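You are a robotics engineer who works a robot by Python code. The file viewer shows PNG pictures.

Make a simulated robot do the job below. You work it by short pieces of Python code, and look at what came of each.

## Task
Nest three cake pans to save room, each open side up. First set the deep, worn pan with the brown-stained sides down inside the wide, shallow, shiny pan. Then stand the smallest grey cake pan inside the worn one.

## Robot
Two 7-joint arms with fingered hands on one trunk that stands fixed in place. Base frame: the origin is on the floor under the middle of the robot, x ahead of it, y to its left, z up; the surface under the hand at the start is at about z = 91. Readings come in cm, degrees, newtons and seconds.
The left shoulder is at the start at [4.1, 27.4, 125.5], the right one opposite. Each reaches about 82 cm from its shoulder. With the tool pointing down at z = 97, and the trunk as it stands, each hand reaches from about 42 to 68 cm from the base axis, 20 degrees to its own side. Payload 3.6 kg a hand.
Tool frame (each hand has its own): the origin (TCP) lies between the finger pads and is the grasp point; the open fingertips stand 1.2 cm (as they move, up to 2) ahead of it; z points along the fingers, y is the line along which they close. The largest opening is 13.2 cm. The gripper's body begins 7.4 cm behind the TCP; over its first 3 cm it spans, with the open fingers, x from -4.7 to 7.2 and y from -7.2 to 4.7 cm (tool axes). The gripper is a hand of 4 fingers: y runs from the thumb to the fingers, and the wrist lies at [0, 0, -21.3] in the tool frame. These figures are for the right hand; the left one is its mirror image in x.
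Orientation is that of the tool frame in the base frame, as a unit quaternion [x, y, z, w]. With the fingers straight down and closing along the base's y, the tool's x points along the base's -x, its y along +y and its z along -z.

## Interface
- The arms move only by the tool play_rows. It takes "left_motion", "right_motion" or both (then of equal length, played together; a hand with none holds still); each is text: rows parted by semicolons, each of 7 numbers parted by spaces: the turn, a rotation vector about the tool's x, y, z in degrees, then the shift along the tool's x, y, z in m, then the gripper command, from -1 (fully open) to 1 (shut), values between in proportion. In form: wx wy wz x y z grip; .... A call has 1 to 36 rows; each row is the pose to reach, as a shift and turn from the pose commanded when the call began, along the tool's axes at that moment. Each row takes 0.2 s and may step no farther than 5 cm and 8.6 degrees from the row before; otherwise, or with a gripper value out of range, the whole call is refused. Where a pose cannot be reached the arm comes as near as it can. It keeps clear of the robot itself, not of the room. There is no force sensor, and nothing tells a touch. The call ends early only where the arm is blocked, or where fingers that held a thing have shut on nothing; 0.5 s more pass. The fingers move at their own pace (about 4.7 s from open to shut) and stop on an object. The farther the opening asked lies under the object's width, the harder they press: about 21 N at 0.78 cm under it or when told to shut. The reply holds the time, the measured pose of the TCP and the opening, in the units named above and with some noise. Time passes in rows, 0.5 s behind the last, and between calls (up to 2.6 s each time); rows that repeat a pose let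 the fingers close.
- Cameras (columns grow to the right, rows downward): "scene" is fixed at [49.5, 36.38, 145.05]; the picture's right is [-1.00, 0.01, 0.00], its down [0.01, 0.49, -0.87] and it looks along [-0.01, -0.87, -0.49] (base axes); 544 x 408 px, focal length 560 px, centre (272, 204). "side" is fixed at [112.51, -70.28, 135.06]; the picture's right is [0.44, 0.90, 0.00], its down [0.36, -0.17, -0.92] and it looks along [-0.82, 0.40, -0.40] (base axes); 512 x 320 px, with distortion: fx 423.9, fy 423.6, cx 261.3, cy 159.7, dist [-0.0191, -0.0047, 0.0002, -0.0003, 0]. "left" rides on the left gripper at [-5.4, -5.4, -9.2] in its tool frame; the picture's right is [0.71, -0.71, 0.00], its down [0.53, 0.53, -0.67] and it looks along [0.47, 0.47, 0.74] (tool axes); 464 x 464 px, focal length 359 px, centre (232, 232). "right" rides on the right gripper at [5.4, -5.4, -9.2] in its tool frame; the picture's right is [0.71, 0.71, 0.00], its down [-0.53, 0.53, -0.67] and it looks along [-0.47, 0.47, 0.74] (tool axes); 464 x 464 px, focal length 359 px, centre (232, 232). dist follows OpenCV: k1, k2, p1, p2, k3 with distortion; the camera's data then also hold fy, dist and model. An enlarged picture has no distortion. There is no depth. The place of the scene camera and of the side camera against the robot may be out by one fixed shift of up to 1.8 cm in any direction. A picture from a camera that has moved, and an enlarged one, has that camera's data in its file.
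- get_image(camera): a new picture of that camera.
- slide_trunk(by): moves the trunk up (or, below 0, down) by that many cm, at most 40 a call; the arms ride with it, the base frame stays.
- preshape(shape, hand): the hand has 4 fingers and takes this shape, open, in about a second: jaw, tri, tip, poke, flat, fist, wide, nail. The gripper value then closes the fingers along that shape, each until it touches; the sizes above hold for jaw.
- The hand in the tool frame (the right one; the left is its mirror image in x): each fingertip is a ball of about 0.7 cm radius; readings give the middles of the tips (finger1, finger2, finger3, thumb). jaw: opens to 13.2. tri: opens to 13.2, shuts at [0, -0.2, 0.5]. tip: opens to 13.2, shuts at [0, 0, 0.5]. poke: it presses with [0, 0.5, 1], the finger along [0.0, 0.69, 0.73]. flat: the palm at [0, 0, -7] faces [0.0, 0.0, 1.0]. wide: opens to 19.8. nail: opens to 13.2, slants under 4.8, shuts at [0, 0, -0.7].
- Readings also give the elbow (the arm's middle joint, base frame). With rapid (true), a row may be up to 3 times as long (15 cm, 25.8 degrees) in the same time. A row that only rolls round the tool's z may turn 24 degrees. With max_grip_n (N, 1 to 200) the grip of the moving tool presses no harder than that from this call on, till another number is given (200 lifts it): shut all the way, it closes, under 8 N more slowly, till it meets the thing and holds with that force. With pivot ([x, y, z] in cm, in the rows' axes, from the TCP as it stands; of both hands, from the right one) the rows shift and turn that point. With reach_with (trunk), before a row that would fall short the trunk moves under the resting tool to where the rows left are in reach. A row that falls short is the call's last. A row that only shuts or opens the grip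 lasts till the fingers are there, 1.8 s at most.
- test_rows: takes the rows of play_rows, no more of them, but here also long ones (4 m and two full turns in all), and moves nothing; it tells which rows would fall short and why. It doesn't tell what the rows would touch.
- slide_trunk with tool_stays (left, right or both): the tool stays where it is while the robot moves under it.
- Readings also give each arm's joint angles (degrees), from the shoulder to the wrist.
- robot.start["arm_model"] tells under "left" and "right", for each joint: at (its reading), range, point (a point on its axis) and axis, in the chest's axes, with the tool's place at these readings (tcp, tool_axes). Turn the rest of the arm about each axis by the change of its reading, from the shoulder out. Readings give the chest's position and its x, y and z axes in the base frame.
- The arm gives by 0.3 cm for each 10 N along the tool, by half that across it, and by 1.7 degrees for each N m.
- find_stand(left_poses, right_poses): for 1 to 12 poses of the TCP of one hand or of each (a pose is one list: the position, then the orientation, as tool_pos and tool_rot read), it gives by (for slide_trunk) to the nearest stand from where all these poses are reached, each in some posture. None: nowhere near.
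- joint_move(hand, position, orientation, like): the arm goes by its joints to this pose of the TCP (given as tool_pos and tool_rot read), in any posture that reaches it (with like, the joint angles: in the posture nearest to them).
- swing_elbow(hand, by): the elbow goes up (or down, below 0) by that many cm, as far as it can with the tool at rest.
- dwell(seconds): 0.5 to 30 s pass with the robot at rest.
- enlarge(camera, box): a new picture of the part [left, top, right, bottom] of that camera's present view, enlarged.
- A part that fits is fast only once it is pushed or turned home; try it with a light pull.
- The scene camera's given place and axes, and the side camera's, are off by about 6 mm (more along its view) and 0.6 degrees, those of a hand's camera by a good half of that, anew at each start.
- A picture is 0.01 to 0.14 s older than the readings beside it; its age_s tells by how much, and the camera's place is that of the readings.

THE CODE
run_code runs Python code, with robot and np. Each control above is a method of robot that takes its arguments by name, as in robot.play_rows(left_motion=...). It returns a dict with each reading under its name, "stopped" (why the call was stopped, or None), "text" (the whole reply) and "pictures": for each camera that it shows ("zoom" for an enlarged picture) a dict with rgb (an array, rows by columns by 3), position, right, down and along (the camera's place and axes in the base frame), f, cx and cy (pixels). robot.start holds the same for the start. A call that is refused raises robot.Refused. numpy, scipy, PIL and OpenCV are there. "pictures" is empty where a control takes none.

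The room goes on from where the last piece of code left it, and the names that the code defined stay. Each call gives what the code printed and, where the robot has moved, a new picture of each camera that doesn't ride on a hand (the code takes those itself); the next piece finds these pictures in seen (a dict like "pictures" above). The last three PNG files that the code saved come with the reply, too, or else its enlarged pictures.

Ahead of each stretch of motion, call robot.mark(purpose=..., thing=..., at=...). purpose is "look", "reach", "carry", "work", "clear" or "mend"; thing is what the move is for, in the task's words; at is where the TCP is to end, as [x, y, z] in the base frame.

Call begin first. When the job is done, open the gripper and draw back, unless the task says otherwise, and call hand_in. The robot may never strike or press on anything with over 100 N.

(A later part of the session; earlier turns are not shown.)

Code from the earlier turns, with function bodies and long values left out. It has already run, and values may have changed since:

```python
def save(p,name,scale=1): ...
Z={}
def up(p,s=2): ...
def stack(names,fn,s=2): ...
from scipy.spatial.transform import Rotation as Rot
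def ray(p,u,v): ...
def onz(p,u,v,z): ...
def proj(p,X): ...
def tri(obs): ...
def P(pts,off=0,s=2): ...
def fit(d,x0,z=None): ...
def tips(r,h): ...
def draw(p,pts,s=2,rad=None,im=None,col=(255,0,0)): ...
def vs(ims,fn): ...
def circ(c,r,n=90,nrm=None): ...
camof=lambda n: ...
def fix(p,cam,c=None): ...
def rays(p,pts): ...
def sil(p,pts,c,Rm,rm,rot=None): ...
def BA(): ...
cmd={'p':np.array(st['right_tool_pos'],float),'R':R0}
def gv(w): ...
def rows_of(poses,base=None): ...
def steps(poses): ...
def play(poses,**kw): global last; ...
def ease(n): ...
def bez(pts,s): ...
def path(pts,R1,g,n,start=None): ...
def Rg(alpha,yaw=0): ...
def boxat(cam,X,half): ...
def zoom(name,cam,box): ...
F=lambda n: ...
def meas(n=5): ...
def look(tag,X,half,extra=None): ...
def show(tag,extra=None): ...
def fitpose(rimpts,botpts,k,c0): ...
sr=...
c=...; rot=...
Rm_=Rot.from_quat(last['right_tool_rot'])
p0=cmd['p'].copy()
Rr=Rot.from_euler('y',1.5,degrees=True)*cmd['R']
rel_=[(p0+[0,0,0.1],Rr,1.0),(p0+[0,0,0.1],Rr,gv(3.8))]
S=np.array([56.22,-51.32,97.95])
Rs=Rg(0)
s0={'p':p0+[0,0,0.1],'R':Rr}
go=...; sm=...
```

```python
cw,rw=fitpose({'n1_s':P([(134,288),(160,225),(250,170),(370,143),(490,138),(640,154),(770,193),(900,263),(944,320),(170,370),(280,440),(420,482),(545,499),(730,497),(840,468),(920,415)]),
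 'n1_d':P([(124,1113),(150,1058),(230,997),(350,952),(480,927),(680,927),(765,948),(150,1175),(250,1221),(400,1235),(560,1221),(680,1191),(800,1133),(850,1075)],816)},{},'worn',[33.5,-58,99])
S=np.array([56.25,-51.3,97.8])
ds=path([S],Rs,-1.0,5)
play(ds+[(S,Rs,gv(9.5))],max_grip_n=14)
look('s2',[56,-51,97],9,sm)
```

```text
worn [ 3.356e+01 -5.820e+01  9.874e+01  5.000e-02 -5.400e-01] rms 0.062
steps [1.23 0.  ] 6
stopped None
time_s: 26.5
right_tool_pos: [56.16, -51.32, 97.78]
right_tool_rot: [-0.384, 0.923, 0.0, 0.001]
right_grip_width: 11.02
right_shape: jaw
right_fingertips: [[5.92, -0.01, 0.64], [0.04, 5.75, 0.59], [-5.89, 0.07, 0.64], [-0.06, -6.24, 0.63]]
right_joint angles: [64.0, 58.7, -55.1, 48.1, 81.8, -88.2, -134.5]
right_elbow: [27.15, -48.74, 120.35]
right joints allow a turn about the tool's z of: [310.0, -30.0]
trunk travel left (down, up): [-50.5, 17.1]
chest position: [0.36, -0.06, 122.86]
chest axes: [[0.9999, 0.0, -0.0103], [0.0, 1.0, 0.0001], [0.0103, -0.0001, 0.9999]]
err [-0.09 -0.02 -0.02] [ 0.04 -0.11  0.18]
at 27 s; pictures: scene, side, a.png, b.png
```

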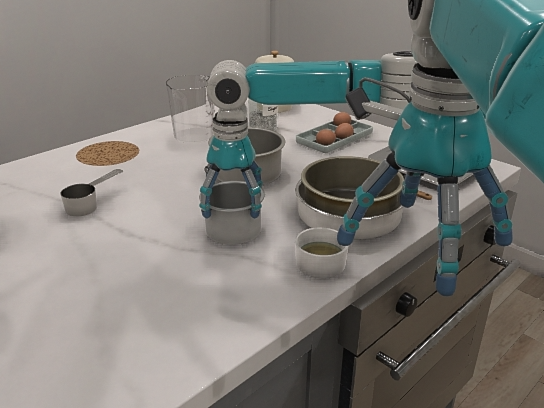

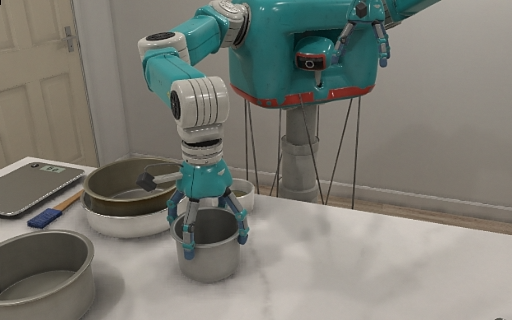

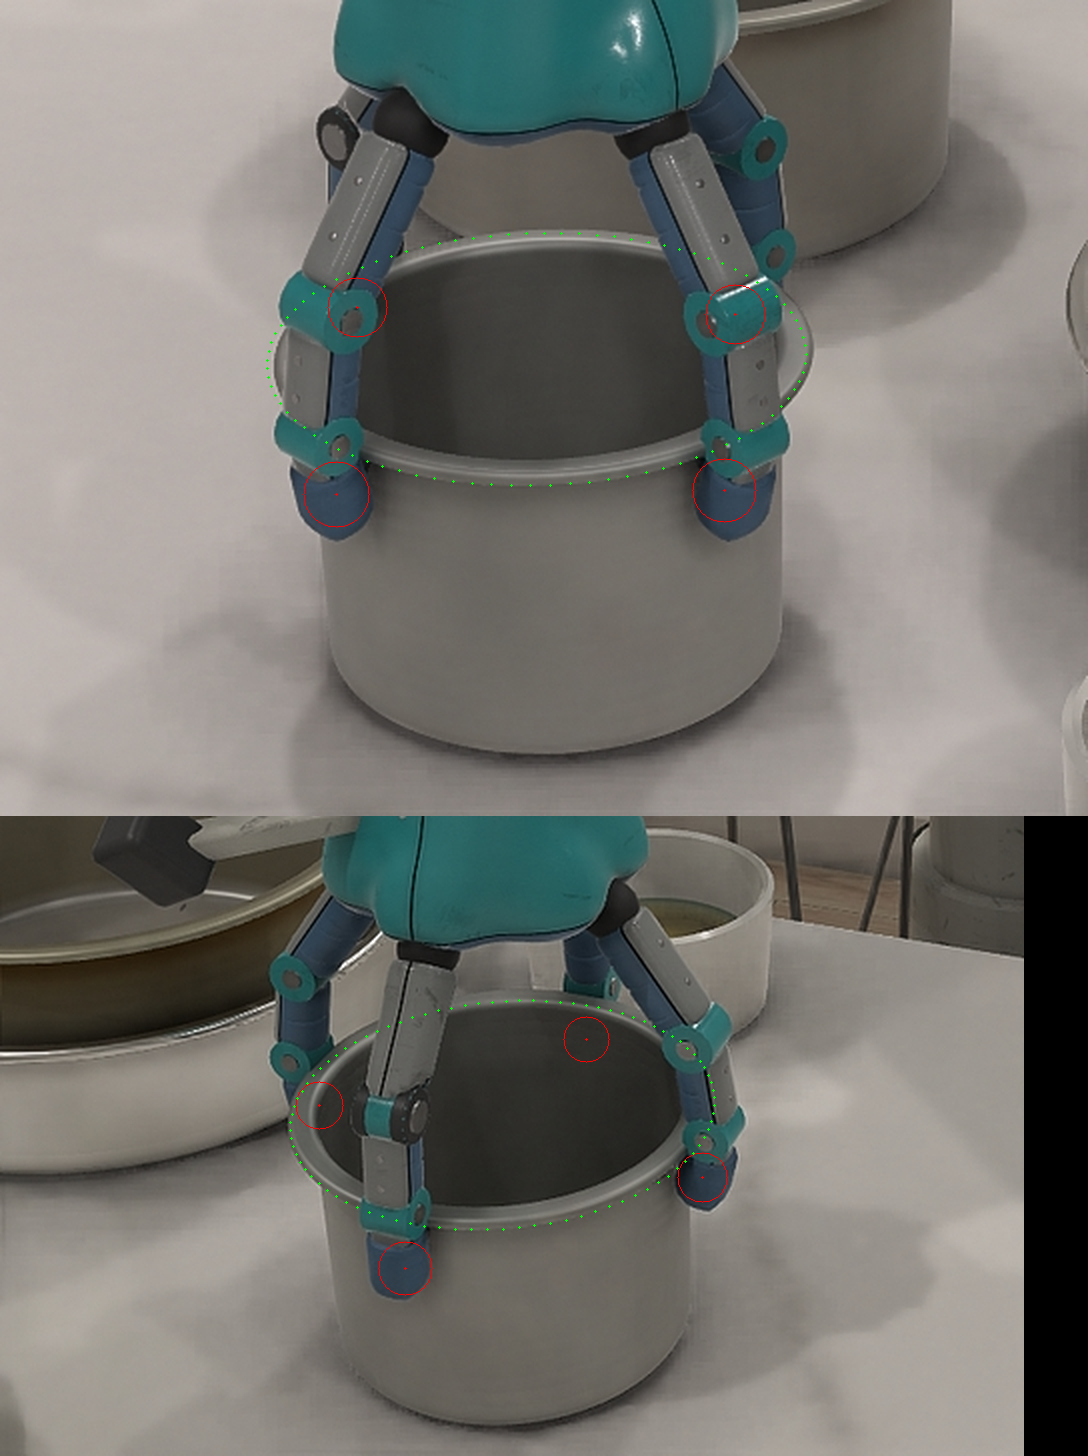

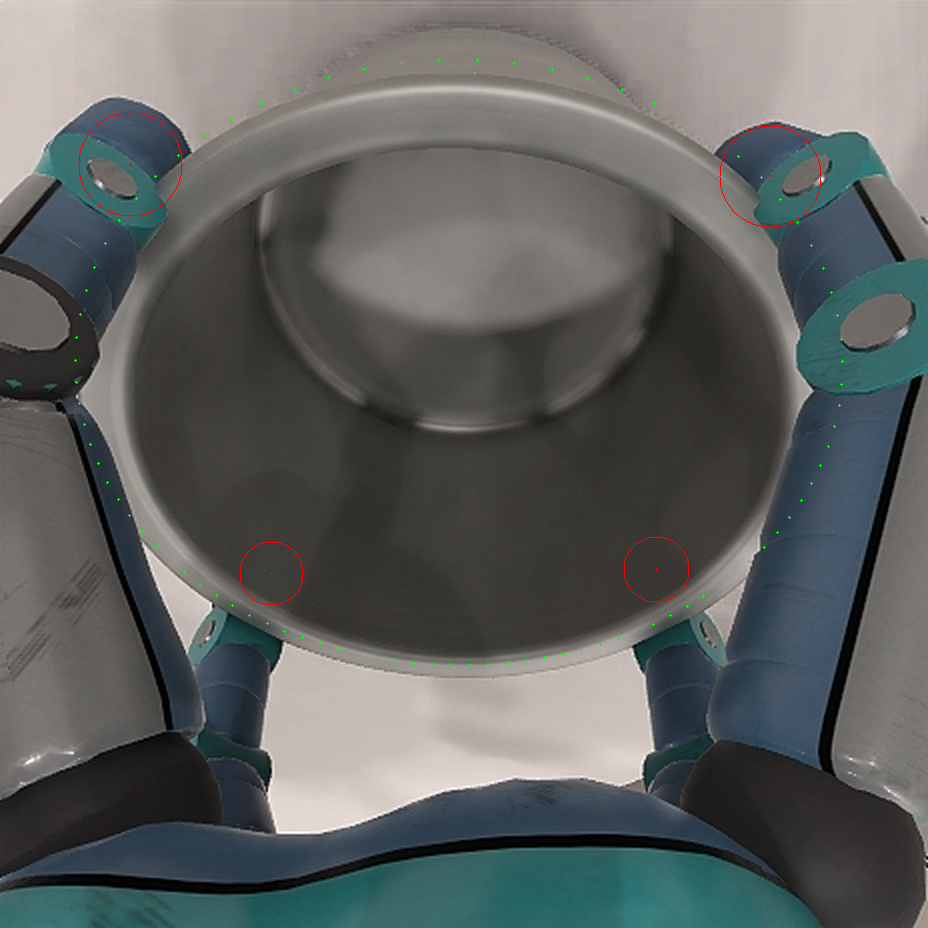

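```python
E=np.array([33.72,-58.3,98.5]); g=gv(9.5)
ctrl=[S,S+[0,0,13],S+[0,0,17],E+[0,0,16.3],E+[0,0,12.3],E]
# arc-length timing
ss=np.linspace(0,1,400); Q=np.array([bez(ctrl,s) for s in ss]); Ls=np.r_[0,np.cumsum(np.linalg.norm(np.diff(Q,axis=0),axis=1))]
cr=[(bez(ctrl,np.interp(e*Ls[-1],Ls,ss)),Rs,g) for e in ease(26)]
print([(round(float(np.hypot(*(p-E)[:2])),1),round(float(p[2]-6.85),1)) for p,_,_ in cr],steps(cr))
ok=all(p[2]-6.85>100.8 for p,_,_ in cr if 2.5<np.hypot(*(p-E)[:2])<17)
t=robot.test_rows(right_motion=rows_of(cr))['text']; print(t,ok)
if ok and 'every row is in reach' in t:
    robot.mark(purpose='carry',thing='smallest grey cake pan into the worn pan',at=[33.7,-58.3,98.5])
    play(cr)
    look('e1',[33,-58,98],11,np.vstack([circ([33.56,-58.2,98.74],9.78),circ([33.56,-58.2,99.1],5.87)]))
    print(Z['e1r']['position']-Rs.apply([5.4,-5.4,-9.2]))
```

```text
[(23.6, 91.1), (23.6, 91.7), (23.6, 92.6), (23.6, 93.7), (23.5, 95.2), (23.4, 96.8), (23.0, 98.7), (22.3, 100.6), (21.0, 102.4), (19.2, 103.9), (17.0, 104.9), (14.6, 105.4), (12.1, 105.7), (9.6, 105.5), (7.1, 105.1), (4.9, 104.2), (3.0, 102.9), (1.5, 101.2), (0.7, 99.4), (0.3, 97.5), (0.1, 95.9), (0.0, 94.4), (0.0, 93.3), (0.0, 92.4), (0.0, 91.8), (0.0, 91.7)] (np.float64(2.5073687238298232), np.float64(0.0))
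every row is in reach
right fingertips at the last pose, as now bent (base frame): [[29.6, -62.4, 97.8], [29.6, -54.2, 97.8], [37.9, -54.2, 97.8], [38.1, -62.7, 97.8]] True
steps [2.51 0.  ] 26
stopped None
time_s: 32.2
right_tool_pos: [33.54, -58.48, 98.42]
right_tool_rot: [-0.383, 0.924, 0.0, -0.001]
right_grip_width: 11.01
right_shape: jaw
right_fingertips: [[5.92, -0.01, 0.64], [0.04, 5.75, 0.59], [-6.0, -0.05, 0.63], [0.05, -6.32, 0.55]]
right_joint angles: [34.0, 105.3, -54.5, 100.4, 102.5, -67.0, -128.9]
right_elbow: [6.73, -58.2, 130.64]
right joints allow a turn about the tool's z of: [300.0, -40.0]
trunk travel left (down, up): [-50.5, 17.1]
chest position: [0.32, -0.02, 122.88]
chest axes: [[1.0, 0.0, -0.0098], [0.0, 1.0, 0.0001], [0.0098, -0.0001, 1.0]]
err [-0.18 -0.18 -0.08] [-0.04  0.11  0.03]
[ 33.62       -58.46324676  98.61      ]
at 32 s; pictures: scene, side, a.png, b.png
```

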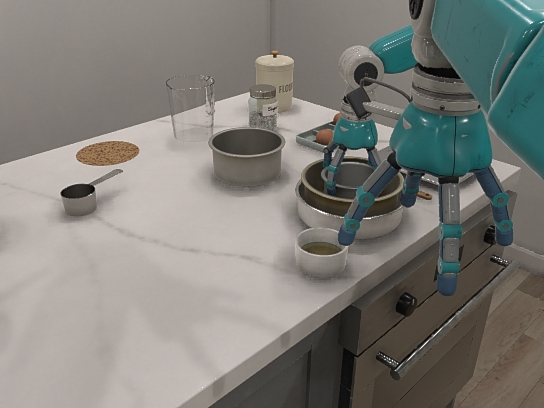

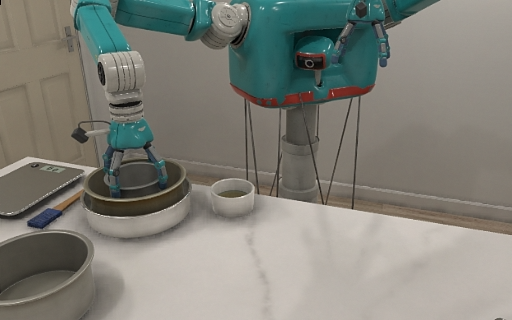

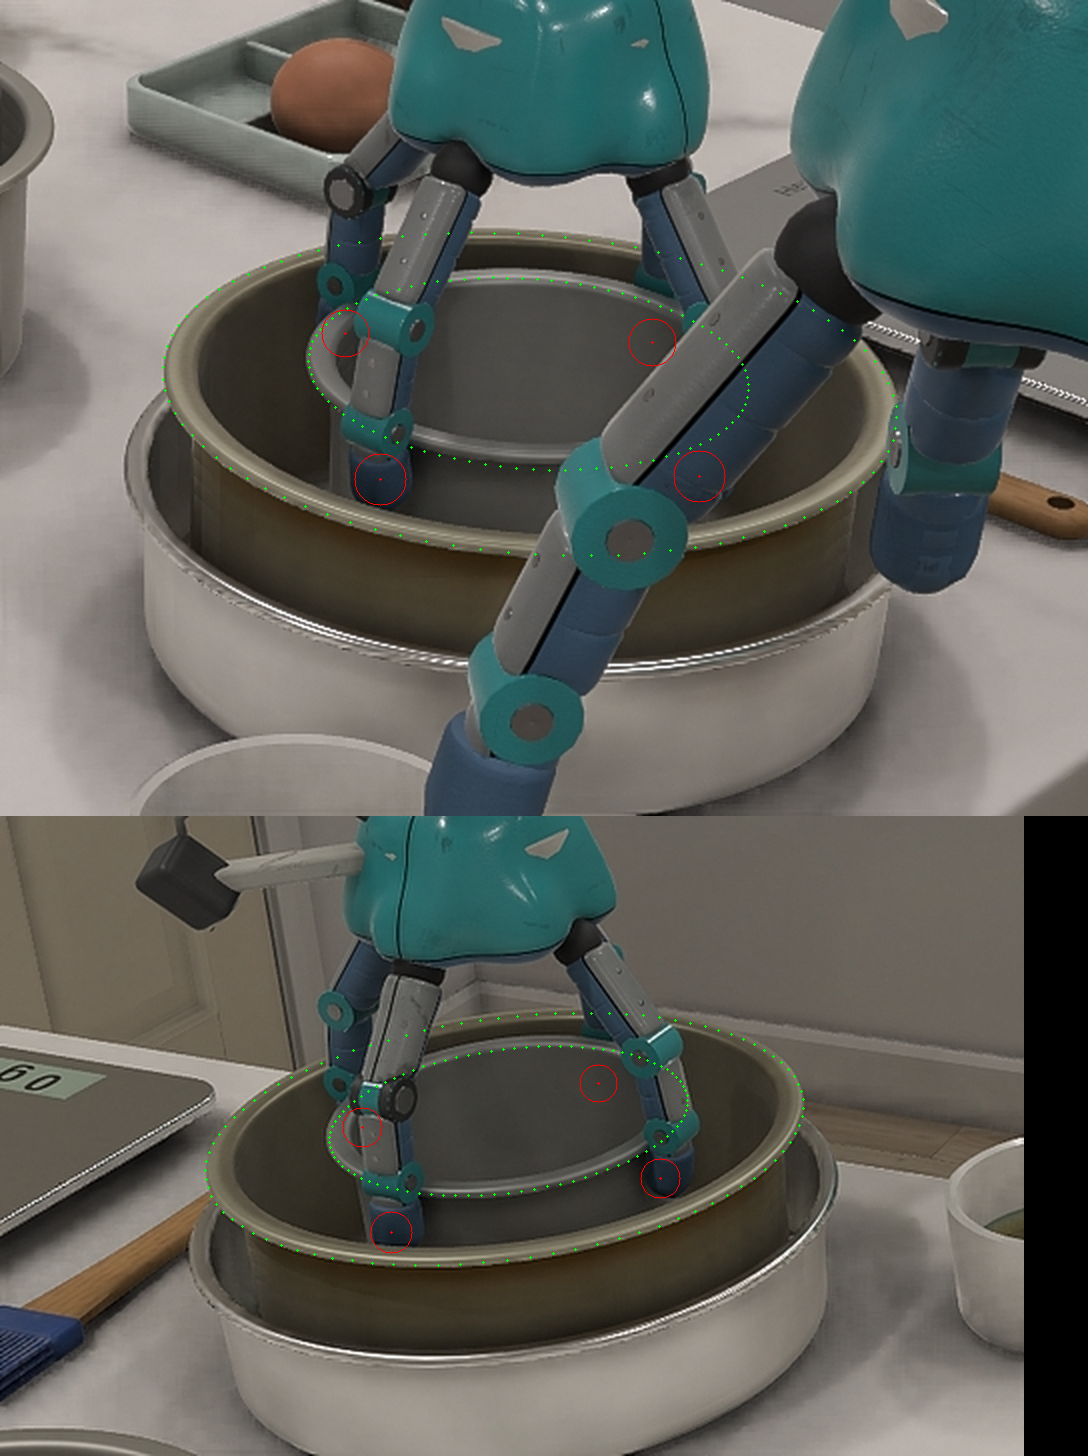

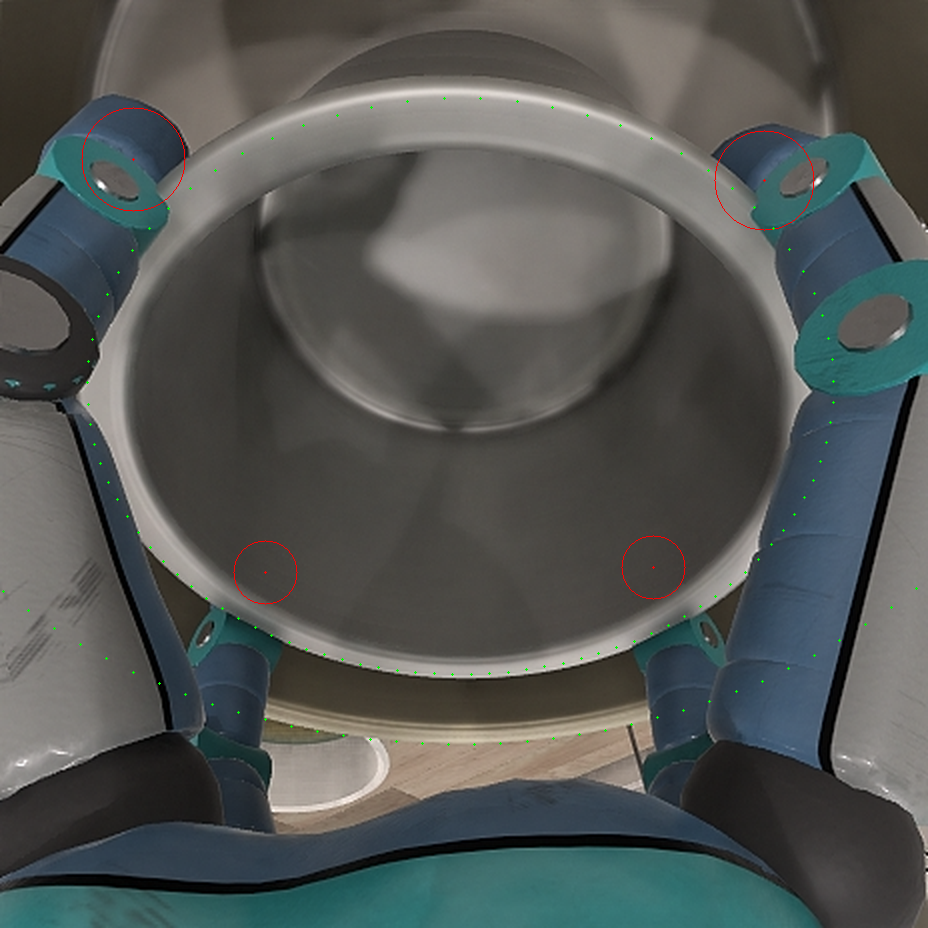

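```python
H=np.array([34.5,-51,113.])
E2=E+[0,0,-0.1]
up_=path([E+[0,0,7],E+[0,0,12],H],Rs,-1.0,10,start={'p':E2,'R':Rs})
seq=[(E2,Rs,g),(E2,Rs,-1.0)]+up_
t=robot.test_rows(right_motion=rows_of(seq))['text']; print(t)
if 'every row is in reach' in t:
    robot.mark(purpose='clear',thing='smallest grey cake pan',at=H.tolist())
    play(seq)
    look('f1',[33,-58,96],10)
    stack(['f1_s','f1_d'],'a.png')
```

```text
every row is in reach
right fingertips at the last pose, as now bent (base frame): [[30.4, -55.1, 112.3], [30.4, -46.9, 112.3], [38.7, -46.8, 112.3], [38.9, -55.5, 112.3]]
steps [2.41 0.  ] 12
stopped None
time_s: 36.0
right_tool_pos: [34.22, -51.17, 112.93]
right_tool_rot: [-0.383, 0.924, 0.0, -0.001]
right_grip_width: 13.09
right_shape: jaw
right_fingertips: [[7.33, 0.0, 0.5], [-0.01, 7.3, 0.44], [-7.26, -0.07, 0.57], [-0.03, -7.28, 0.61]]
right_joint angles: [46.6, 108.2, -40.1, 108.5, 108.9, -90.1, -116.2]
right_elbow: [5.82, -57.88, 133.5]
right joints allow a turn about the tool's z of: [280.0, -50.0]
trunk travel left (down, up): [-50.5, 17.1]
chest position: [0.31, -0.02, 122.88]
chest axes: [[1.0, 0.0, -0.0097], [0.0, 1.0, 0.0001], [0.0097, -0.0001, 1.0]]
err [-0.28 -0.17 -0.07] [-0.04  0.11  0.03]
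at 36 s; pictures: scene, side, b.png, a.png
```

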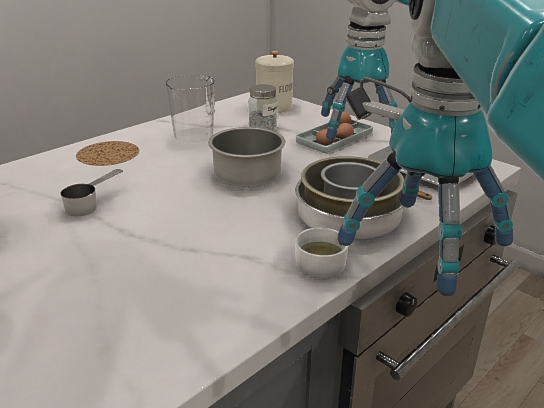

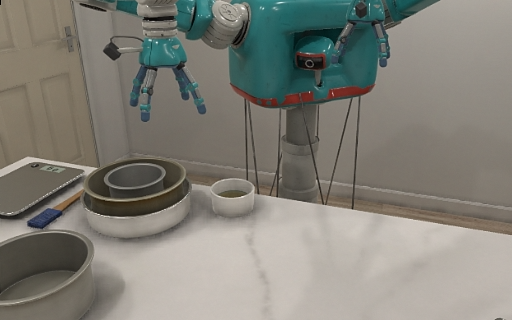

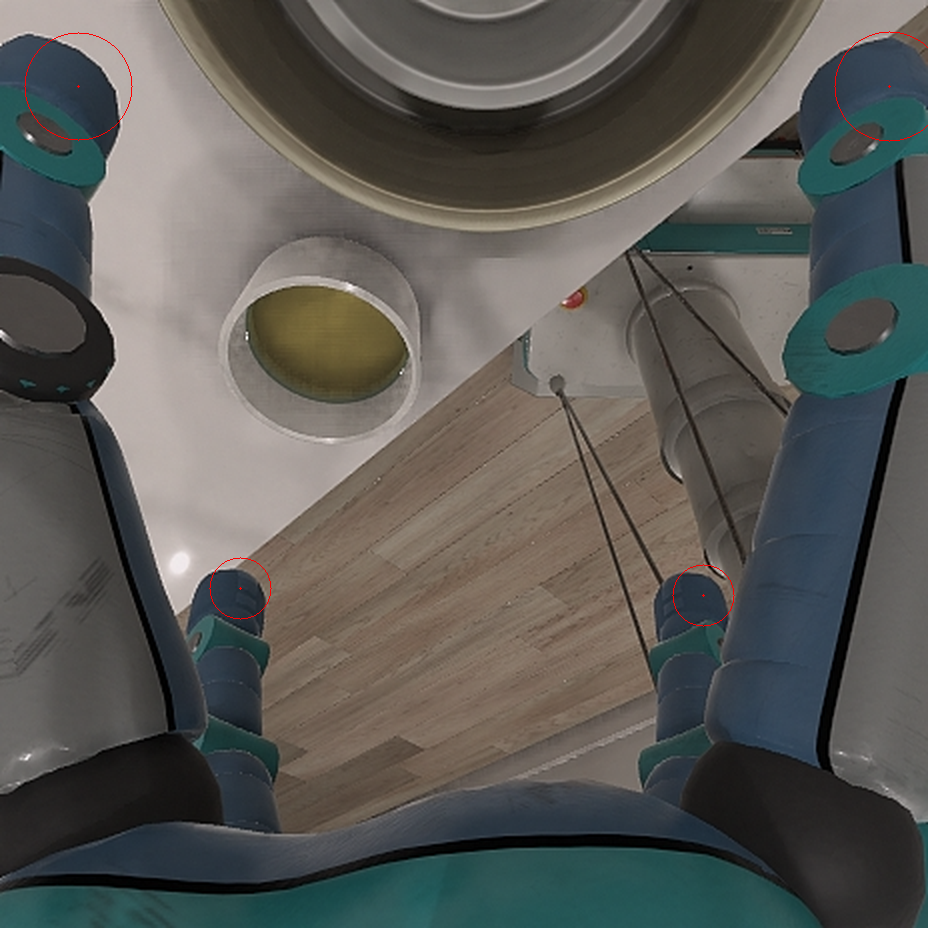

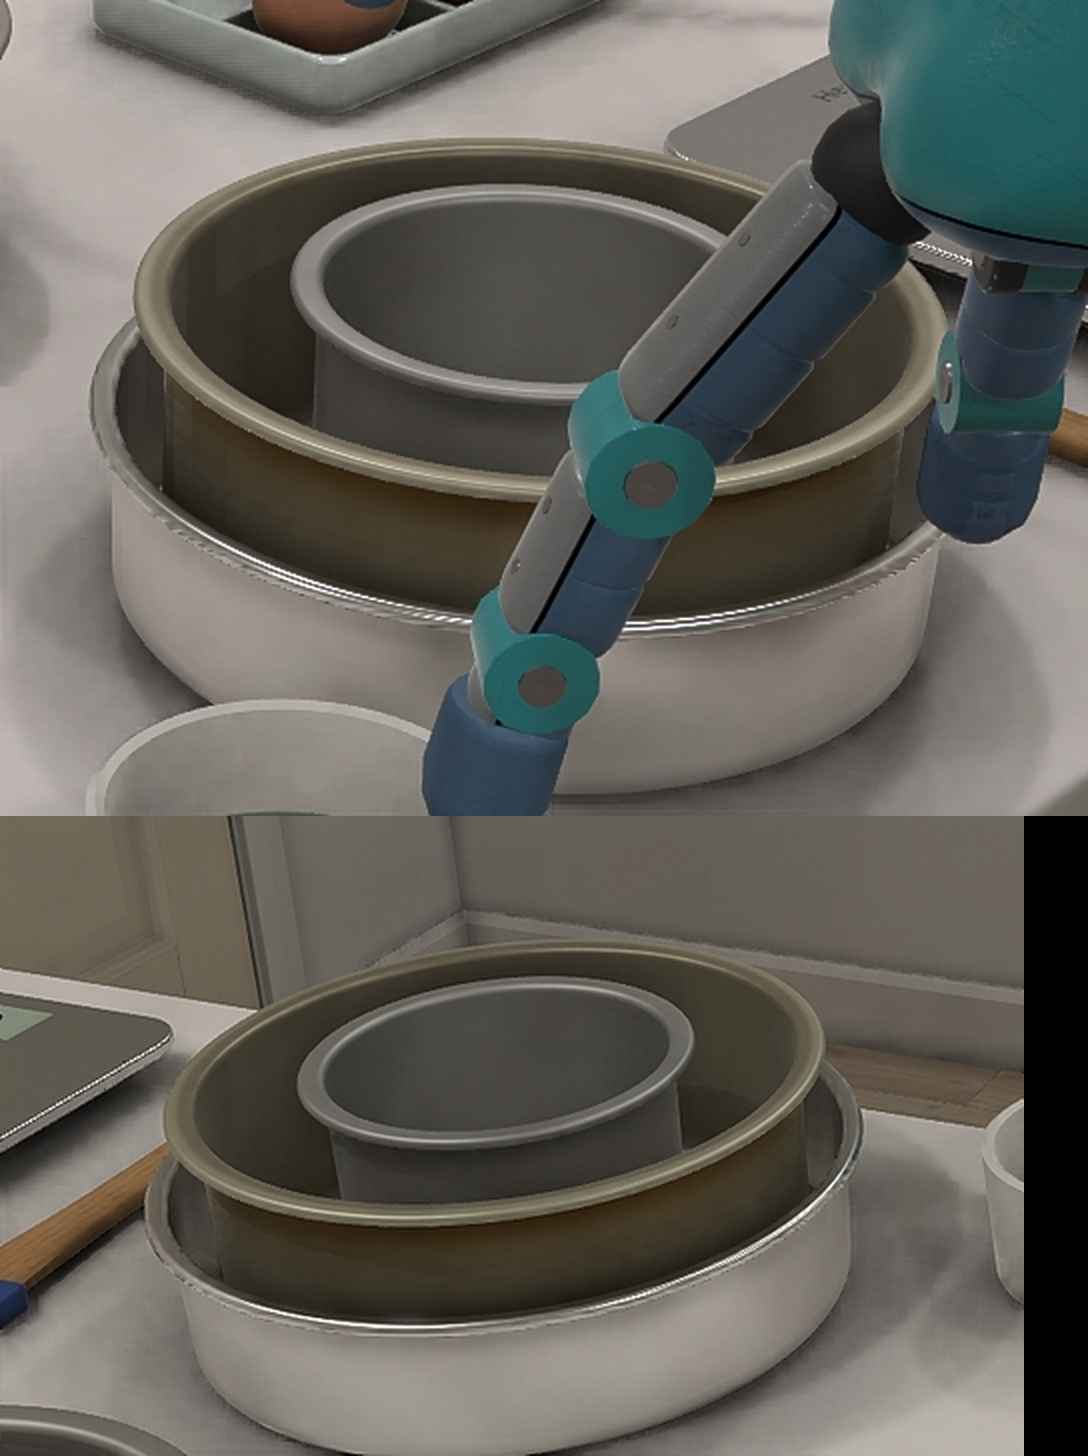

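Request:
hand_in()

```text
Handed in.
```

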